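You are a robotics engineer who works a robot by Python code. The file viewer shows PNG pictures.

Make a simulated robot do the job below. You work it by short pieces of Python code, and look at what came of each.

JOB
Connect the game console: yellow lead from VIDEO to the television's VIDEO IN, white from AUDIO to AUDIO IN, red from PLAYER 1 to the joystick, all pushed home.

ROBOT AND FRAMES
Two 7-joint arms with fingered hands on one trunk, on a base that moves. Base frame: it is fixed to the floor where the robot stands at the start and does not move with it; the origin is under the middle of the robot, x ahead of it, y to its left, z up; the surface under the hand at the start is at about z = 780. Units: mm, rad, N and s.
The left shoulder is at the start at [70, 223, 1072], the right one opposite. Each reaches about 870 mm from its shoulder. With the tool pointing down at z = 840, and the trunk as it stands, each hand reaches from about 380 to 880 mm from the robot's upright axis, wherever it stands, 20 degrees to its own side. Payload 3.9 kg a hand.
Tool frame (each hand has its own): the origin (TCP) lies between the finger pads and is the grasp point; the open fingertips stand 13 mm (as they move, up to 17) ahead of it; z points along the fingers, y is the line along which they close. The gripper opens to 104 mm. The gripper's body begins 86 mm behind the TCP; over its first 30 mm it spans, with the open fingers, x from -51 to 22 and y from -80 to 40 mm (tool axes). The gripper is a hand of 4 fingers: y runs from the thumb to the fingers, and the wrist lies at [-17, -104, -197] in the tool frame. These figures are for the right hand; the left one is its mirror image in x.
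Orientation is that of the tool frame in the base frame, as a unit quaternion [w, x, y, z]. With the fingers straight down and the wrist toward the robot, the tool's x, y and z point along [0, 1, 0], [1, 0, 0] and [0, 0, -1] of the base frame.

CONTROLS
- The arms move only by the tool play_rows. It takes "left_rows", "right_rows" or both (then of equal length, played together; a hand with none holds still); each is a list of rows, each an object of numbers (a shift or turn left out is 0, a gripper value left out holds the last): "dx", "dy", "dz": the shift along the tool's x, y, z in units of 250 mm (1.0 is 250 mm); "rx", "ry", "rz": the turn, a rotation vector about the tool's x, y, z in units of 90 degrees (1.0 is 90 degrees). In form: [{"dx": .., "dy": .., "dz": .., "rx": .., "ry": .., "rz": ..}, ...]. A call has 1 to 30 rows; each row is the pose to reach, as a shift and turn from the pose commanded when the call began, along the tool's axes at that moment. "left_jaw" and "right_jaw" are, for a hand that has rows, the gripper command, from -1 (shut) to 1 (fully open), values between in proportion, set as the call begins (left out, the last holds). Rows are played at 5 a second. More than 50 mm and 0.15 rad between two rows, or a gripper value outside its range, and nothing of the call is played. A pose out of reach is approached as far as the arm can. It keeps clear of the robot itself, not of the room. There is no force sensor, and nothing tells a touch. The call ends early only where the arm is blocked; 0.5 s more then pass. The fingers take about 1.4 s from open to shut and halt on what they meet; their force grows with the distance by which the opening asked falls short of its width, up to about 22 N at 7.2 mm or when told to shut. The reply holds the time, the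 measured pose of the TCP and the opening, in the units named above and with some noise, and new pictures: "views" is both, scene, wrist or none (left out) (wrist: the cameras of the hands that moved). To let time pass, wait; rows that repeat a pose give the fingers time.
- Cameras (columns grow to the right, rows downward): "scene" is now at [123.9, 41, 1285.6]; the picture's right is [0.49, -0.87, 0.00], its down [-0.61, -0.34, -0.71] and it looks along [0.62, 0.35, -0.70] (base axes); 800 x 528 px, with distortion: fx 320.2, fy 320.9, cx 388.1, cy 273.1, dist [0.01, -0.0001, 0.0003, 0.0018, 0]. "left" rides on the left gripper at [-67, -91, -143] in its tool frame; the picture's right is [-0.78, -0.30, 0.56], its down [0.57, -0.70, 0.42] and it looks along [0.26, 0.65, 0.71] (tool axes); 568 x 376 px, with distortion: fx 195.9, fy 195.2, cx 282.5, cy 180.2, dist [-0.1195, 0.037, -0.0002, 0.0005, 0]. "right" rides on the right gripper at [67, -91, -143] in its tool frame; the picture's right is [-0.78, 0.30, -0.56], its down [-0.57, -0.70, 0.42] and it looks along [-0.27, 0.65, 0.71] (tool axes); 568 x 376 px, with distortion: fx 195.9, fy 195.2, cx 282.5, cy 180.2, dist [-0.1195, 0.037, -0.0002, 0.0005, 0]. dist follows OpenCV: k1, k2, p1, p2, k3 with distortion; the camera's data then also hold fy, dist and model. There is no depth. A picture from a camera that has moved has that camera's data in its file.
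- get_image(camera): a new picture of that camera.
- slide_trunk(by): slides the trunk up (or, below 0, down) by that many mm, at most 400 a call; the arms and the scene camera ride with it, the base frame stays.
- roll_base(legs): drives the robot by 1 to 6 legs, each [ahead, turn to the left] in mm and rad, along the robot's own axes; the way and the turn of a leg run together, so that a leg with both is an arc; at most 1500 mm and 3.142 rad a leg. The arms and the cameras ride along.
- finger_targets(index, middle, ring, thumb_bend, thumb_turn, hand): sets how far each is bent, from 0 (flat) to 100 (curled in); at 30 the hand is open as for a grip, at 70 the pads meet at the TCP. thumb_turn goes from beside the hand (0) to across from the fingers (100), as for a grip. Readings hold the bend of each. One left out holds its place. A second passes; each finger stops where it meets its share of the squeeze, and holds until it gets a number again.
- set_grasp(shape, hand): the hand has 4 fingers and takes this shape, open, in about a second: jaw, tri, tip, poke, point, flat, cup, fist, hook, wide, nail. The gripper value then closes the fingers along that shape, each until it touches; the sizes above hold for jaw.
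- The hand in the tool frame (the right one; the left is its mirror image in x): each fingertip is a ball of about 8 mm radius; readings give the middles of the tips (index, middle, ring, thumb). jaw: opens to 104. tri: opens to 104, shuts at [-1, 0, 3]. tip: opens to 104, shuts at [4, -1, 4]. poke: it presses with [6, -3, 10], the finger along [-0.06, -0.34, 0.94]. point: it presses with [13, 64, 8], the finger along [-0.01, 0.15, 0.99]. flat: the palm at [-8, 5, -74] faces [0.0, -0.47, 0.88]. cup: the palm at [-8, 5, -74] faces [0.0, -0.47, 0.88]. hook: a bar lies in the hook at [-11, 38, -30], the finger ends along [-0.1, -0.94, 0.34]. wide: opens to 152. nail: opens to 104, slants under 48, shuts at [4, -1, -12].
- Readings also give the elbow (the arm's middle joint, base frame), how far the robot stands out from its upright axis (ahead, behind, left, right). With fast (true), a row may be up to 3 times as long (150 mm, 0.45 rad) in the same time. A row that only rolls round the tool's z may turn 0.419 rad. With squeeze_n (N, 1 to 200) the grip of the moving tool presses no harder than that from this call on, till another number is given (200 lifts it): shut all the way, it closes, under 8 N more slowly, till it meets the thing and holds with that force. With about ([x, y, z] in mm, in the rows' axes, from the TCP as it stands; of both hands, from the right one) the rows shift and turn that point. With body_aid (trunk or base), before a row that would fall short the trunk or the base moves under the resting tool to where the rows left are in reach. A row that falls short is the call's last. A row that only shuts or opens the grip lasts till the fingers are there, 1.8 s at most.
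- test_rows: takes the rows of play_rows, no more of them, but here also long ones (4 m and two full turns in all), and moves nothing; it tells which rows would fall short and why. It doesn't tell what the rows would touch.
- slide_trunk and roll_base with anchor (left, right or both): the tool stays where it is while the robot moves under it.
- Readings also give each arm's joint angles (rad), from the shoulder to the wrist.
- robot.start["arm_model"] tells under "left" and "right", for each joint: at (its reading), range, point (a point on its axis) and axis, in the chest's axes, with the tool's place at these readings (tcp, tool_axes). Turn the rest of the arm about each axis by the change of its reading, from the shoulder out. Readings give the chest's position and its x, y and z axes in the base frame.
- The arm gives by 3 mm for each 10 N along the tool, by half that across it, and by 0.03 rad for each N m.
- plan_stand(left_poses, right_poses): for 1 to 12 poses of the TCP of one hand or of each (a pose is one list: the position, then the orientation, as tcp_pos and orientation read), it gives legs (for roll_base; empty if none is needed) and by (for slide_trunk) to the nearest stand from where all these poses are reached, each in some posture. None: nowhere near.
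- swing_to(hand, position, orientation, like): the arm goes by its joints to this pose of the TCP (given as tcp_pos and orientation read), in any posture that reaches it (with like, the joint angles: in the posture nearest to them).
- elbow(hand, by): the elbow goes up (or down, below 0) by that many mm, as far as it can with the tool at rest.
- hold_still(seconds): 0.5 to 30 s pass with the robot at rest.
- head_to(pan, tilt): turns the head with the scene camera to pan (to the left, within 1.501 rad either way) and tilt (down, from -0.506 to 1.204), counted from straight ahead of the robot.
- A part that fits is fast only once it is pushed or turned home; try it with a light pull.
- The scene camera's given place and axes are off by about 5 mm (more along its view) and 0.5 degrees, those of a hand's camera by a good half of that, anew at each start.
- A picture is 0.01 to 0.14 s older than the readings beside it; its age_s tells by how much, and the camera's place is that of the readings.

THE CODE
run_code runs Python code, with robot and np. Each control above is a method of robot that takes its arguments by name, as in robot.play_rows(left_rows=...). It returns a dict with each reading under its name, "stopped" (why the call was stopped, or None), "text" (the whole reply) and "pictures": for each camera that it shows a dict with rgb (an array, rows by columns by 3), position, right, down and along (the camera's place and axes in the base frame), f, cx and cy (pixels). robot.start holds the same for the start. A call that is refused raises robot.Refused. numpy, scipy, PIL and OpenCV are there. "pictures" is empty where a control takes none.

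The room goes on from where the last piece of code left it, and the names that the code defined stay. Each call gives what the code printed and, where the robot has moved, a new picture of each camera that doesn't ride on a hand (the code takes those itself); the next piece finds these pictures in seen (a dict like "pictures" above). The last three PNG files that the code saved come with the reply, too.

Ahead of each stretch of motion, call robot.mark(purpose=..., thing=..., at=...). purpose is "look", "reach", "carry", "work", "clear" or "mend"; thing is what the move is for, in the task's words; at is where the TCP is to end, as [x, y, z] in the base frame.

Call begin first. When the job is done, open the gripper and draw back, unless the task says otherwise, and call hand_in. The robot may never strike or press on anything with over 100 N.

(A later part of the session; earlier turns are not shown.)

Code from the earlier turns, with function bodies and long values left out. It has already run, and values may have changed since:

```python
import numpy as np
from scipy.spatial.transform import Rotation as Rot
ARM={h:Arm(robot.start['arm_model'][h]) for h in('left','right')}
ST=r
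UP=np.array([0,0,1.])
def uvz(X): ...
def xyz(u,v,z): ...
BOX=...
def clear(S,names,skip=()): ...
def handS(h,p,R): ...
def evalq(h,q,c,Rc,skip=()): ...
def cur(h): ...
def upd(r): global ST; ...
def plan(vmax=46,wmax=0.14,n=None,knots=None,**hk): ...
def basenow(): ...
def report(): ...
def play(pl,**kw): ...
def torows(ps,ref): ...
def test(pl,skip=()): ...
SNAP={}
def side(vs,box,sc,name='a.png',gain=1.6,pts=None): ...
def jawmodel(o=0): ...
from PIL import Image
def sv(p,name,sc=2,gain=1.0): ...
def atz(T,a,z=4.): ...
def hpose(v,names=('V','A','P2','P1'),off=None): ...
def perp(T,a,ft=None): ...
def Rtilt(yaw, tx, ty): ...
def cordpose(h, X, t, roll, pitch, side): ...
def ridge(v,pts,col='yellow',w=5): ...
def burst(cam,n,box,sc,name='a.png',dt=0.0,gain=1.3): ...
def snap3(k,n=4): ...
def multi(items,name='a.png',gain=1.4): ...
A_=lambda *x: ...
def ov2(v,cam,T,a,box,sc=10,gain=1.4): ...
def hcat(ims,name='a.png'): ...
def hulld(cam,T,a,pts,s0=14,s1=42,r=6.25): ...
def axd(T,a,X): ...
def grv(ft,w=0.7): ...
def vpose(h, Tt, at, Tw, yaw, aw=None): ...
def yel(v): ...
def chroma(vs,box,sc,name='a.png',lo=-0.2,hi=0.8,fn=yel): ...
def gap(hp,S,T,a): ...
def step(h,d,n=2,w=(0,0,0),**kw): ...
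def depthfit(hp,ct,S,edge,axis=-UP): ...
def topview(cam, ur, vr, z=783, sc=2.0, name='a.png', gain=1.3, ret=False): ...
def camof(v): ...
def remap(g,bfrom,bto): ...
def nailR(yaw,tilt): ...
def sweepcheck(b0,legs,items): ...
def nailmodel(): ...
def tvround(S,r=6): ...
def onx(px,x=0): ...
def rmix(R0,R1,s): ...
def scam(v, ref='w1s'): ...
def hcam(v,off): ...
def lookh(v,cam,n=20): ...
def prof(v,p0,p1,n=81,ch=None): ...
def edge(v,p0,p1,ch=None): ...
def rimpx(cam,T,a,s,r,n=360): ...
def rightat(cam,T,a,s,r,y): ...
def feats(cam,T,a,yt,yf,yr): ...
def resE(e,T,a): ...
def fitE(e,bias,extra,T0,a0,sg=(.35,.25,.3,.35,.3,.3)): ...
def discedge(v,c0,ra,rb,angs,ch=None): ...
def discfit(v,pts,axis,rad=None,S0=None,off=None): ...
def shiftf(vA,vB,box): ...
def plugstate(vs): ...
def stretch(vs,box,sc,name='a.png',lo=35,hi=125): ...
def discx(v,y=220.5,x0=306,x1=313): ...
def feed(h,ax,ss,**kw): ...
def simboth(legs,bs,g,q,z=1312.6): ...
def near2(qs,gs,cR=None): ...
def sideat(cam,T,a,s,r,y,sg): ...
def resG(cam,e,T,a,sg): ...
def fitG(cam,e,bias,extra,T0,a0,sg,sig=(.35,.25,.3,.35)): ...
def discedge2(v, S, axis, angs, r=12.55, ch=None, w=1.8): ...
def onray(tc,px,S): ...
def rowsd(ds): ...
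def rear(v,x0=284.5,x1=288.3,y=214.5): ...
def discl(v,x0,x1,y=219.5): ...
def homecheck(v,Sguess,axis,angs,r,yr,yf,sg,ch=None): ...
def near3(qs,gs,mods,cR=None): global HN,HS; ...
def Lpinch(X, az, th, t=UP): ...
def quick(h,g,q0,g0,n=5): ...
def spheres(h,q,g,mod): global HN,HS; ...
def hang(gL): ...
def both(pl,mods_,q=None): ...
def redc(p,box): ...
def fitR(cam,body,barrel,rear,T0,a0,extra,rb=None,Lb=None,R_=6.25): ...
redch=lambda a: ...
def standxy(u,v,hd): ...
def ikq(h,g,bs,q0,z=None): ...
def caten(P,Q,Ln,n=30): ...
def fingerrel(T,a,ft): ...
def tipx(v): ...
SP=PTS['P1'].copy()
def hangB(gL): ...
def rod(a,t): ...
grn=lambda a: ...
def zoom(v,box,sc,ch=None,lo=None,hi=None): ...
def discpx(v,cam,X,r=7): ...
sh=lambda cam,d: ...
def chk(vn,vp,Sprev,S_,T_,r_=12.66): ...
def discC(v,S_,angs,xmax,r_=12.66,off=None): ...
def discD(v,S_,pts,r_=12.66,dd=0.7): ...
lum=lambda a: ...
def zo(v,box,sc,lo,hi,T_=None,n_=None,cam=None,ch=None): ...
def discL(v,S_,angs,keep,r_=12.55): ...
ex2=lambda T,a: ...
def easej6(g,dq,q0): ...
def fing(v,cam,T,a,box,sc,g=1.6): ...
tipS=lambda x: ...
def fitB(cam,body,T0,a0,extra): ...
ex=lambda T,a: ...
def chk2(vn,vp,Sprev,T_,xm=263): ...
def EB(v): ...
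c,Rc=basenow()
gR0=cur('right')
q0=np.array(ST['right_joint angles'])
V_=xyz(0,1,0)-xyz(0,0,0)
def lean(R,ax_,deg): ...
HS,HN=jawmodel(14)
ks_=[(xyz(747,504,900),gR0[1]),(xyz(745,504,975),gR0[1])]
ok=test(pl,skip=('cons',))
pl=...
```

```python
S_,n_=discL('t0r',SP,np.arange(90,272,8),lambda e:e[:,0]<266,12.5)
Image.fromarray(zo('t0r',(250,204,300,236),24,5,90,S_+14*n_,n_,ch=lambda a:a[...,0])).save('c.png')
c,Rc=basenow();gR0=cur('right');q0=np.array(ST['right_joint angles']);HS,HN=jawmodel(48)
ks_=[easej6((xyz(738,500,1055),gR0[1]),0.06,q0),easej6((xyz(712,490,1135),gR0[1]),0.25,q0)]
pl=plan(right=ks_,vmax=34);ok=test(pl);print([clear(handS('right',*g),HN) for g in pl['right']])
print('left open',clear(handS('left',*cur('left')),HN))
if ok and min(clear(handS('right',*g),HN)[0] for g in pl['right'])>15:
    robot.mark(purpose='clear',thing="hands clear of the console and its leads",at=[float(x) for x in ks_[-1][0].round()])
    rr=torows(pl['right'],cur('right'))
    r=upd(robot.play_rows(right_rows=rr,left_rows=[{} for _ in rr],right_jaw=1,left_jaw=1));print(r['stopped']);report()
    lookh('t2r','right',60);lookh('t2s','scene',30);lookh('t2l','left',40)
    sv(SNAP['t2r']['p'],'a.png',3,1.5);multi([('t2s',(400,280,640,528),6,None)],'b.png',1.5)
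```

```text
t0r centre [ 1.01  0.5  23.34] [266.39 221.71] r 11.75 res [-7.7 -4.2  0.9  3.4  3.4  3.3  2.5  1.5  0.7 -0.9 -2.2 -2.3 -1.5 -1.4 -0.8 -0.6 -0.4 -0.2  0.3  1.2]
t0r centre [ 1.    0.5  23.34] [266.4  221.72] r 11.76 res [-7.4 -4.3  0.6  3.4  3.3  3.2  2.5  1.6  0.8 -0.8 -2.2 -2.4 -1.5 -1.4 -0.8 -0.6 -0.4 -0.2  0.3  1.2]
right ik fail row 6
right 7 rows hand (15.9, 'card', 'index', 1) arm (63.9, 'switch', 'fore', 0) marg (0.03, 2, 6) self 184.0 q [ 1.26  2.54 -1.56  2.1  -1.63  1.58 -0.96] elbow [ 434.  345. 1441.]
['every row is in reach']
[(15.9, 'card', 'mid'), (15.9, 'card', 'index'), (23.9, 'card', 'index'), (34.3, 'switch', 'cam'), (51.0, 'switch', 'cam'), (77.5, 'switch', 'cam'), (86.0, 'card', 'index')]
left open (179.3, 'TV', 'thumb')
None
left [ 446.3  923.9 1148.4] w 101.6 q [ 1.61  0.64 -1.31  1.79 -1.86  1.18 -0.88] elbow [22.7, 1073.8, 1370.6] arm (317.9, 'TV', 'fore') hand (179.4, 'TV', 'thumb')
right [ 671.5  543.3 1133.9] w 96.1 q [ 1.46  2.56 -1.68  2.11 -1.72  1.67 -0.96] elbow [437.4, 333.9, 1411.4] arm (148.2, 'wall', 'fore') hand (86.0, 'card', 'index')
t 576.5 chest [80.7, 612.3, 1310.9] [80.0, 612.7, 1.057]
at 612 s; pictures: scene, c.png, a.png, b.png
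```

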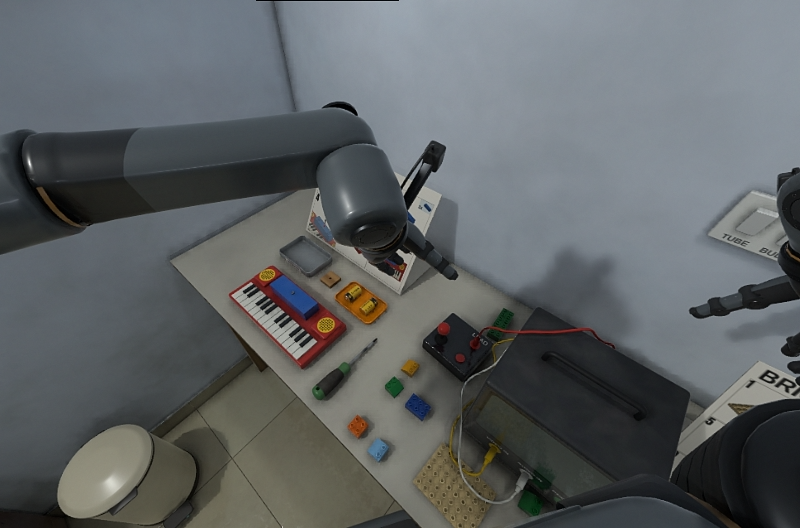

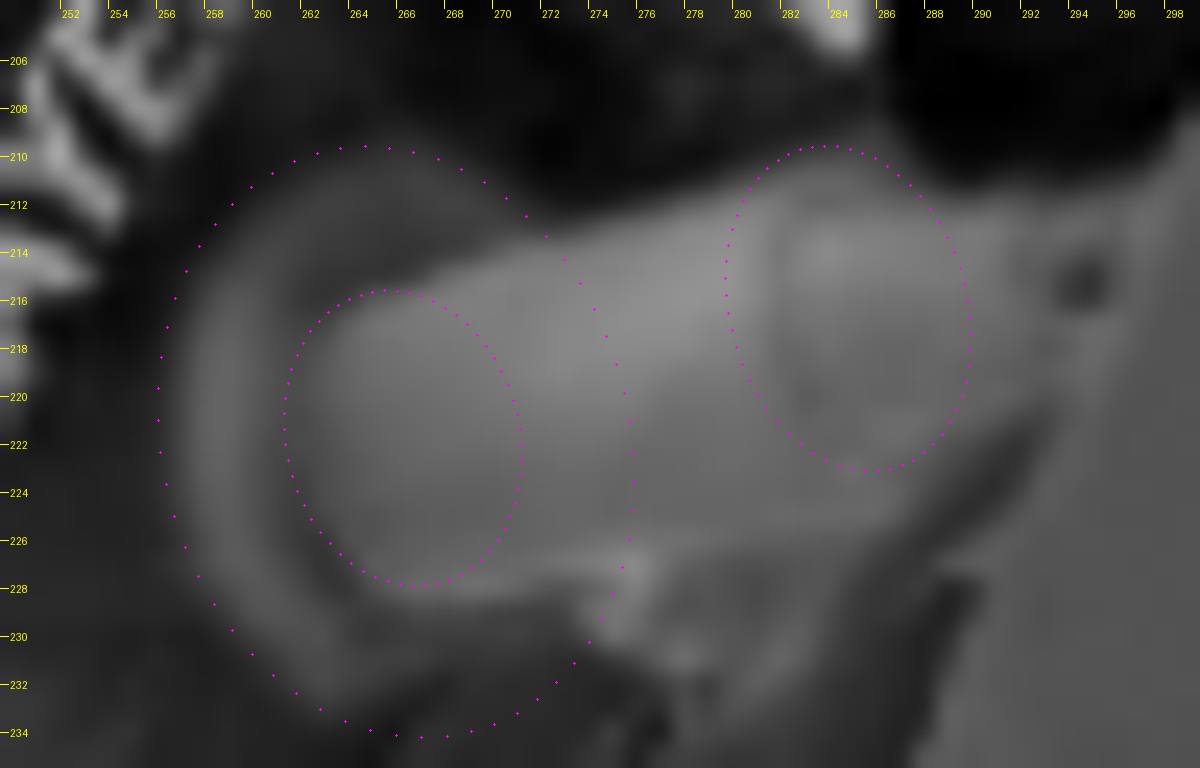

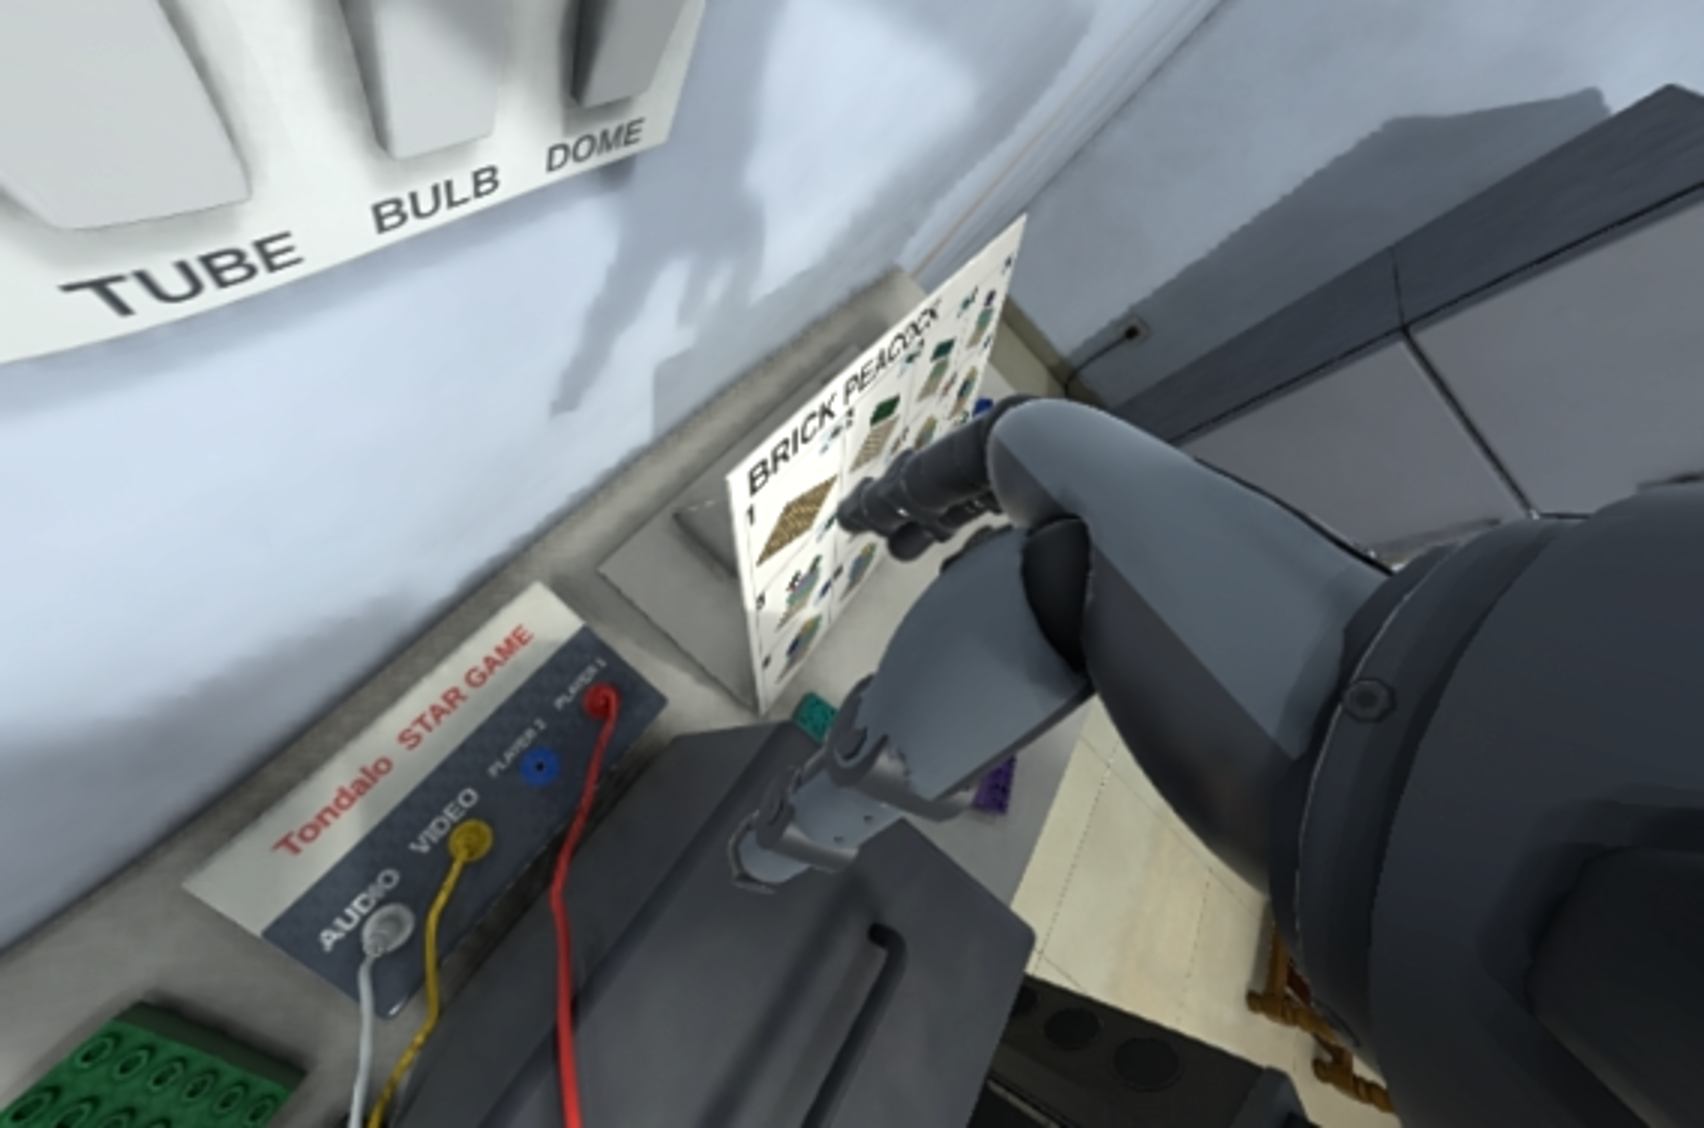

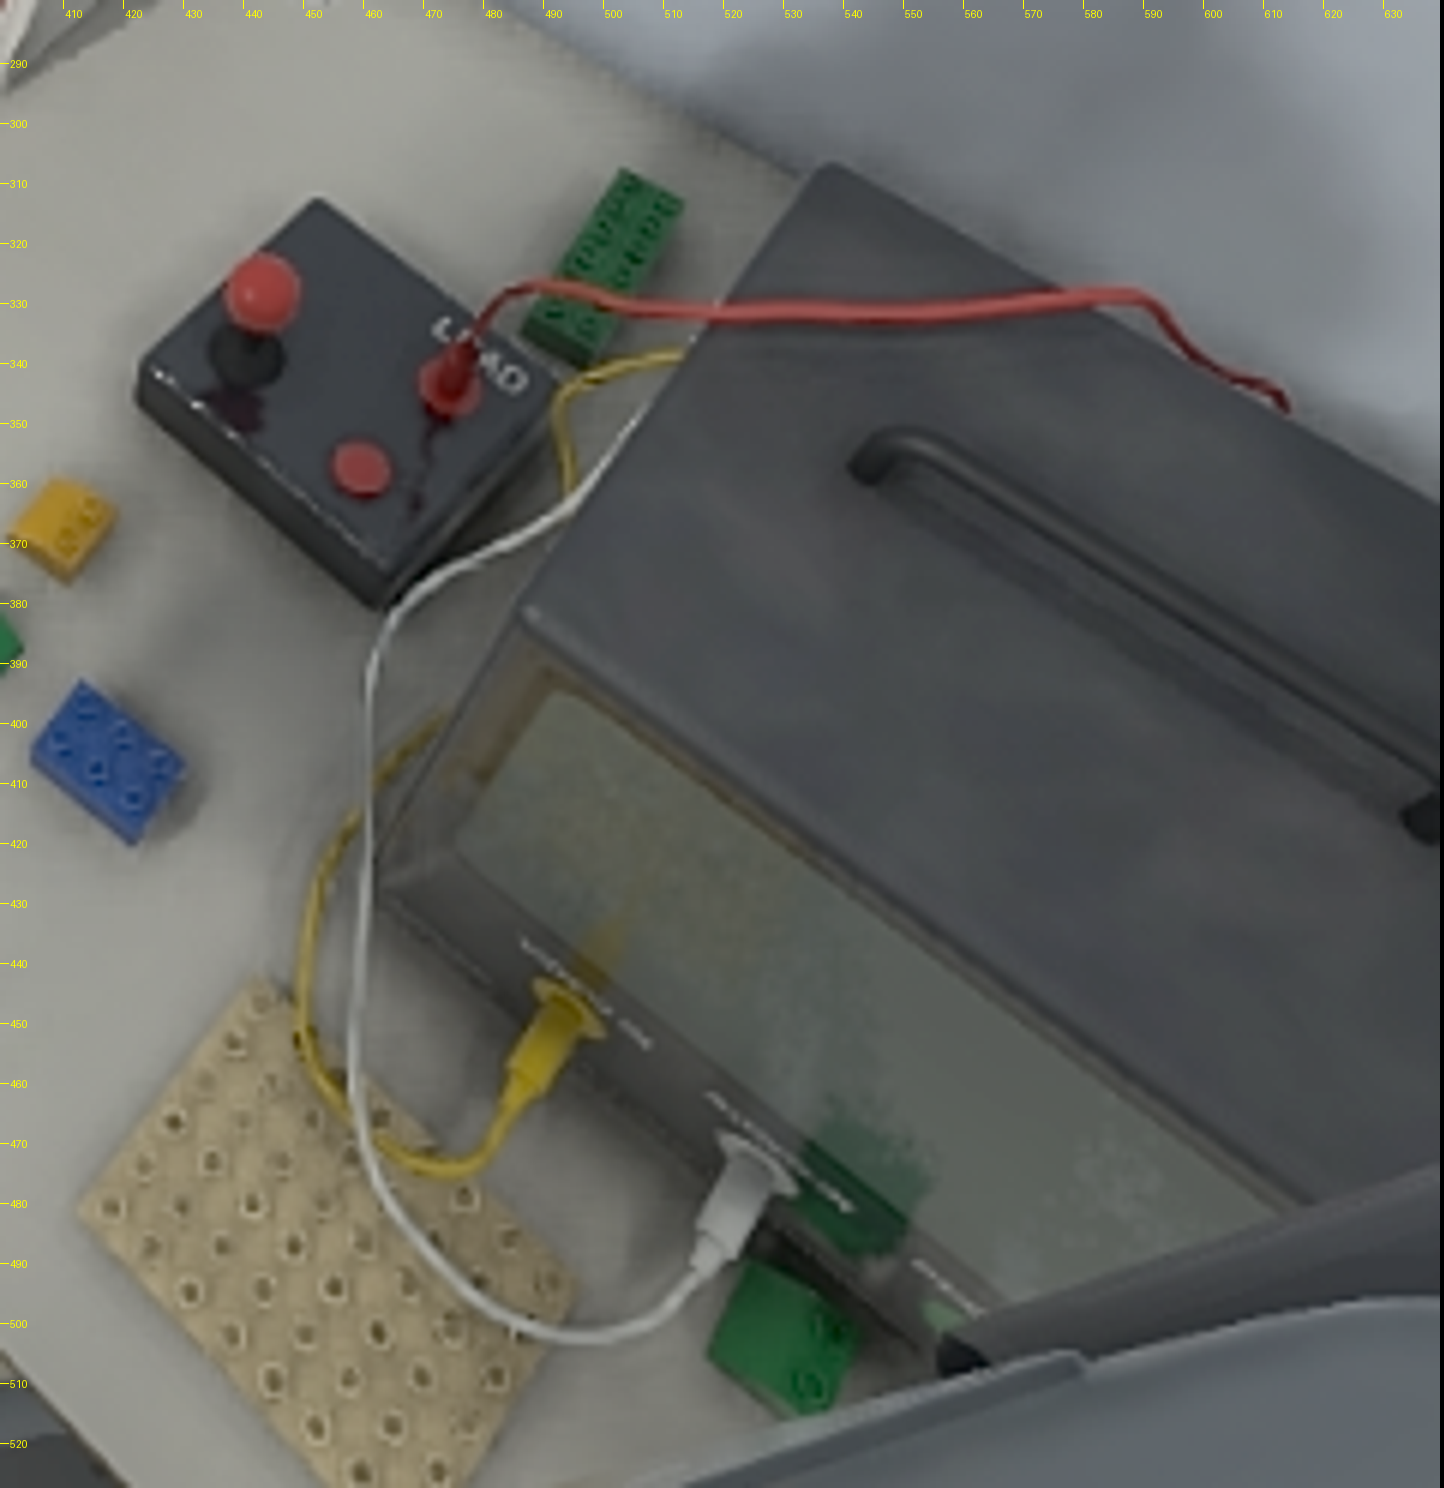

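```python
print([k for k in SNAP if k.endswith('s')][-28:])
for nm,box in dict(yTV=(480,440,504,468),wTV=(512,465,536,493),TVcorner=(525,300,550,322),joy=(420,310,470,350),blue=(402,390,432,422),plate=(410,455,445,500)).items():
    print(nm,shiftf('o0s','t2s',box))
print('red joystick plug',shiftf('s3s','t2s',(467,335,483,352)),'fire',shiftf('s3s','t2s',(452,350,467,365)))
side(['o0s','t2s'],(472,430,545,505),10,'a.png',1.4)
multi([('t2r',(95,205,235,345),10,None)],'b.png',1.5);multi([('t1r',(125,205,255,350),10,None)],'c.png',1.7)
```

```text
['n3s', 'n4s', 'n6s', 'n7s', 'n8s', 'o0s', 'o1s', 'o3s', 'p0s', 'p1s', 'p2s', 'p3s', 'p4s', 'p5s', 'p6s', 'q1s', 'r0s', 'r1s', 'r2s', 'r3s', 'r4s', 's0s', 's2s', 's3s', 's4s', 's9s', 't1s', 't2s']
Traceback (most recent call last):
  File "code489", line 3, in <module>
    print(nm,shiftf('o0s','t2s',box))
             ~~~~~~^^^^^^^^^^^^^^^^^
  File "code313", line 2, in shiftf
    a=SNAP[vA]['f'].mean(2);b=SNAP[vB]['f'].mean(2);Y,X=np.mgrid[box[1]:box[3],box[0]:box[2]]
      ~~~~~~~~^^^^^
KeyError: 'f'
at 612 s; pictures: none, as the robot has not moved
```

```python
for k in('o0s','s3s','q1s'):
    if 'f' not in SNAP[k]: SNAP[k]['f']=SNAP[k]['p']['rgb'].astype(np.float32)
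for nm,box in dict(yTV=(480,440,504,468),wTV=(512,465,536,493),TVcorner=(525,300,550,322),joy=(420,310,470,350),blue=(402,390,432,422),plate=(410,455,445,500)).items():
    print(nm,shiftf('o0s','t2s',box),shiftf('s3s','t2s',box))
print('red joystick plug',shiftf('s3s','t2s',(467,335,483,352)),'fire',shiftf('s3s','t2s',(452,350,467,365)))
side(['o0s','t2s'],(472,430,545,505),10,'a.png',1.4)
multi([('t2r',(95,205,235,345),10,None)],'b.png',1.5);multi([('t1r',(125,205,255,350),10,None)],'c.png',1.7)
```

```text
yTV [0.22 0.12] [-0.11  0.18]
wTV [0.44 0.02] [-0.32  0.03]
TVcorner [ 0.44 -0.05] [0.02 0.17]
joy [0.2  0.09] [-0.04  0.27]
blue [ 0.13 -0.28] [0.02 0.09]
plate [0.14 0.05] [0.05 0.14]
red joystick plug [-0.09  0.28] fire [0.07 0.12]
at 612 s; pictures: a.png, b.png, c.png
```

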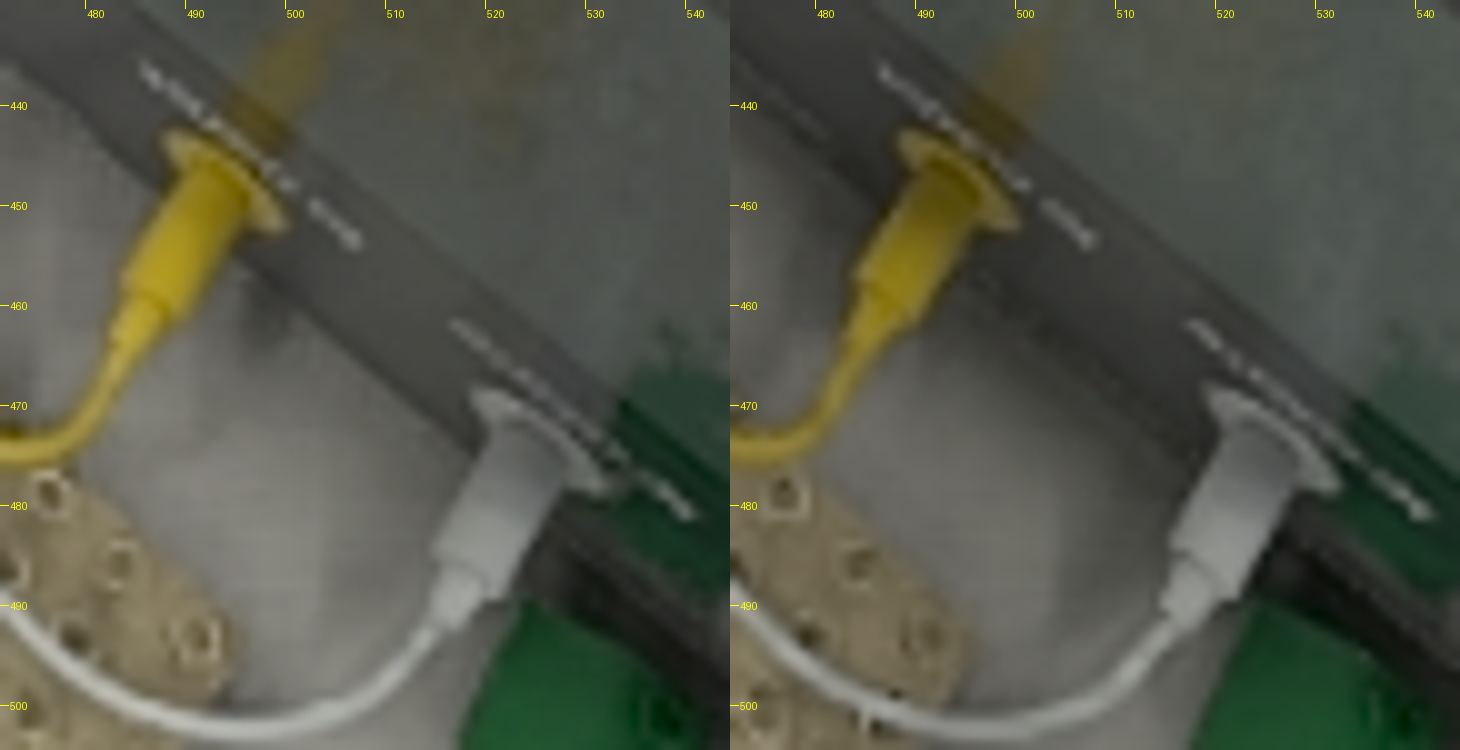

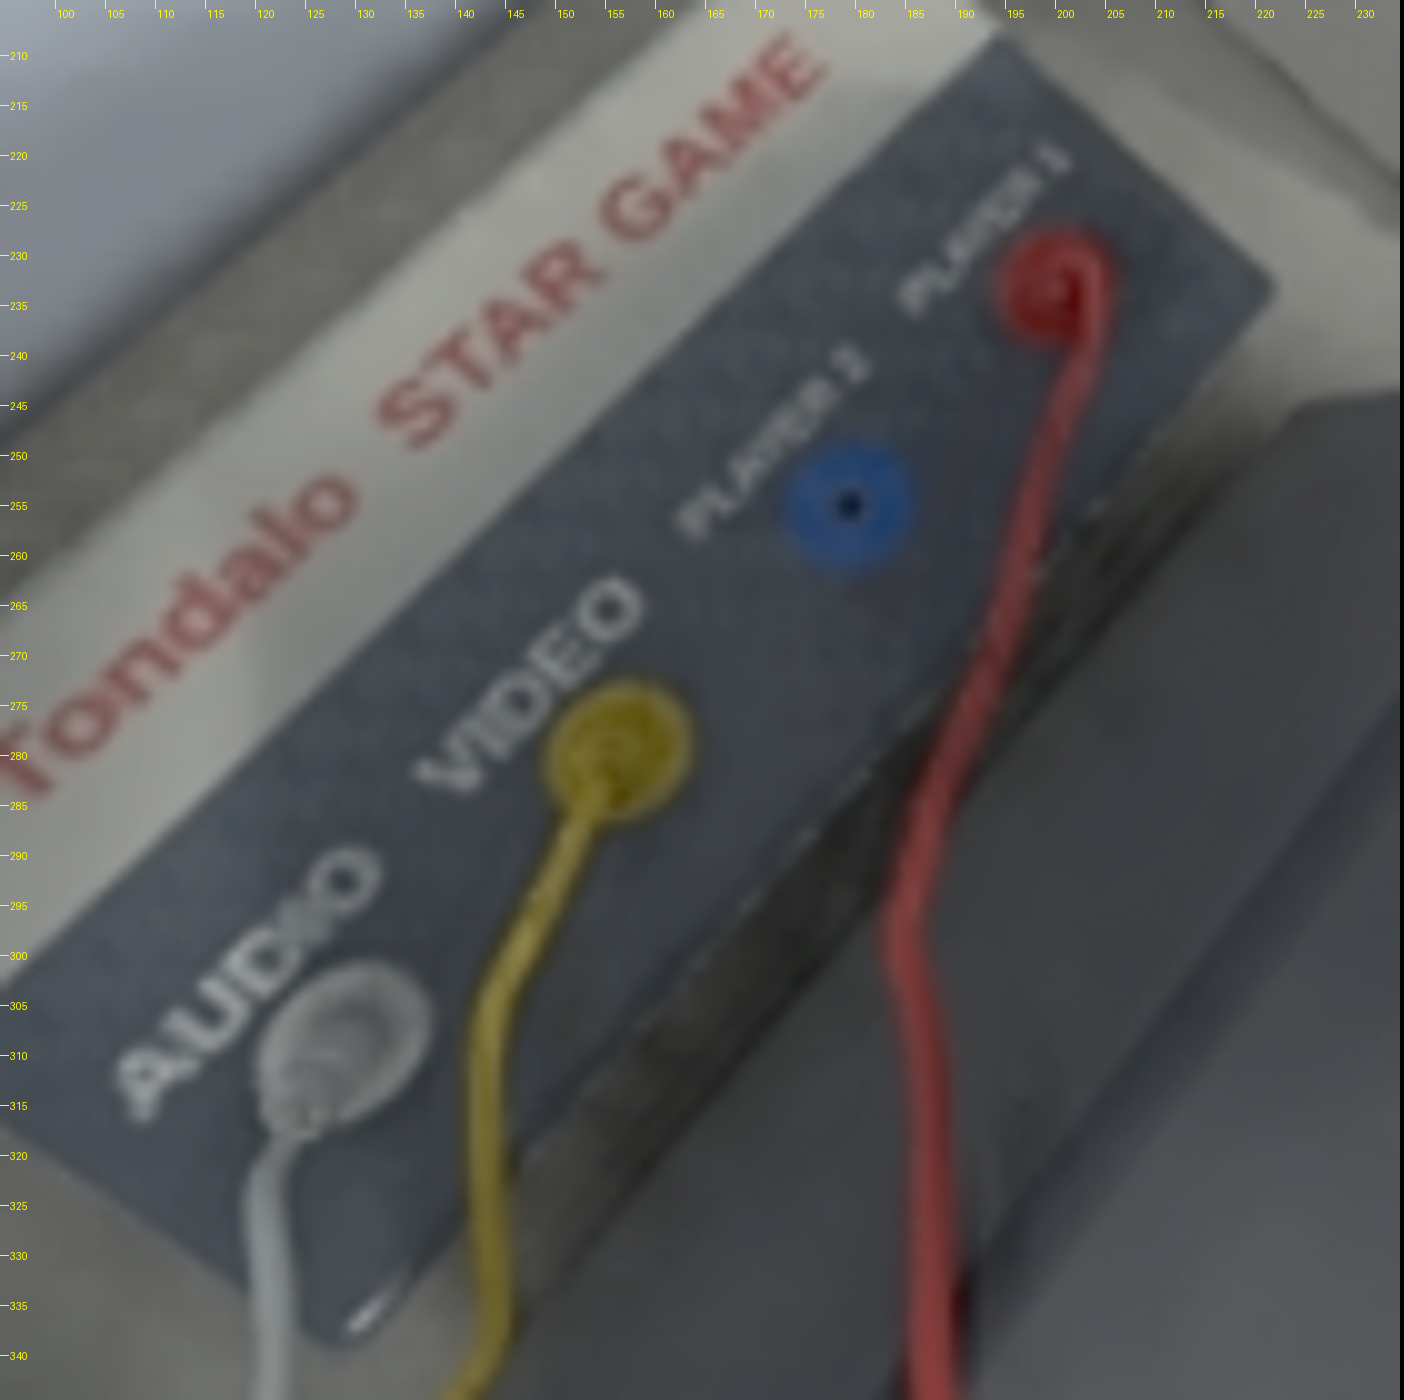

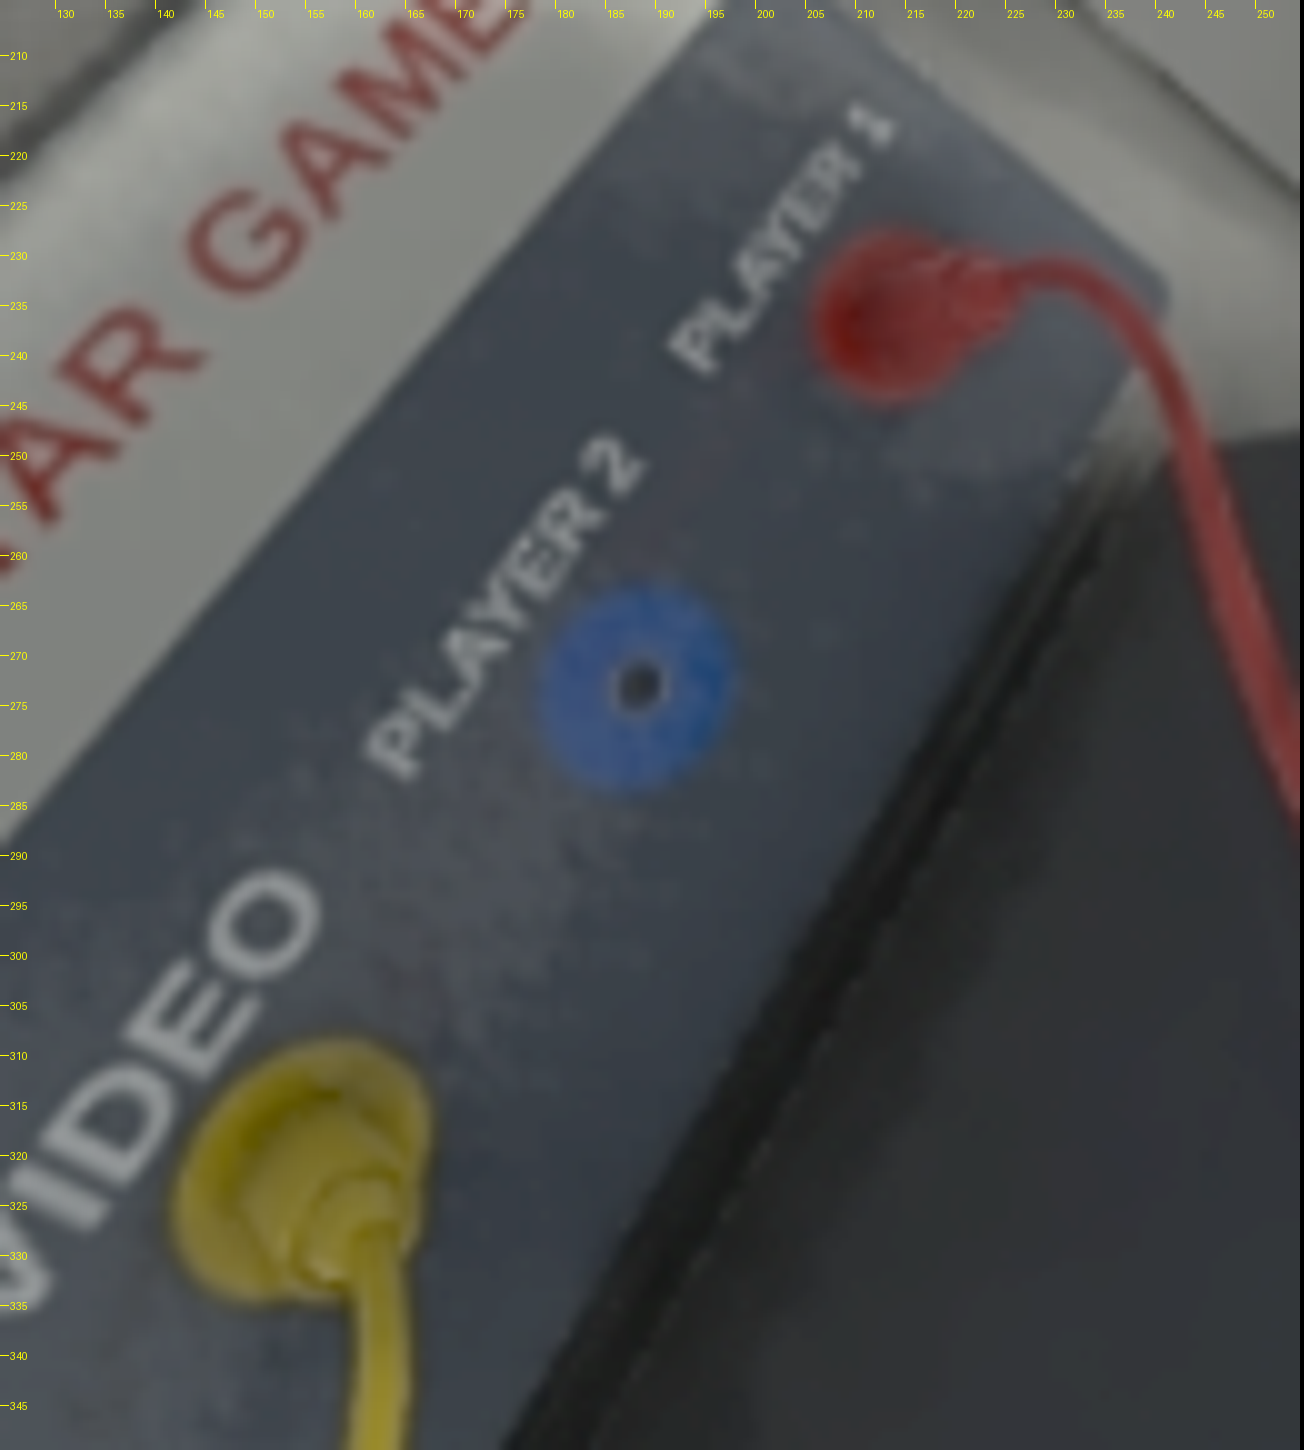

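Request:
hand_in()

```text
Handed in.
```

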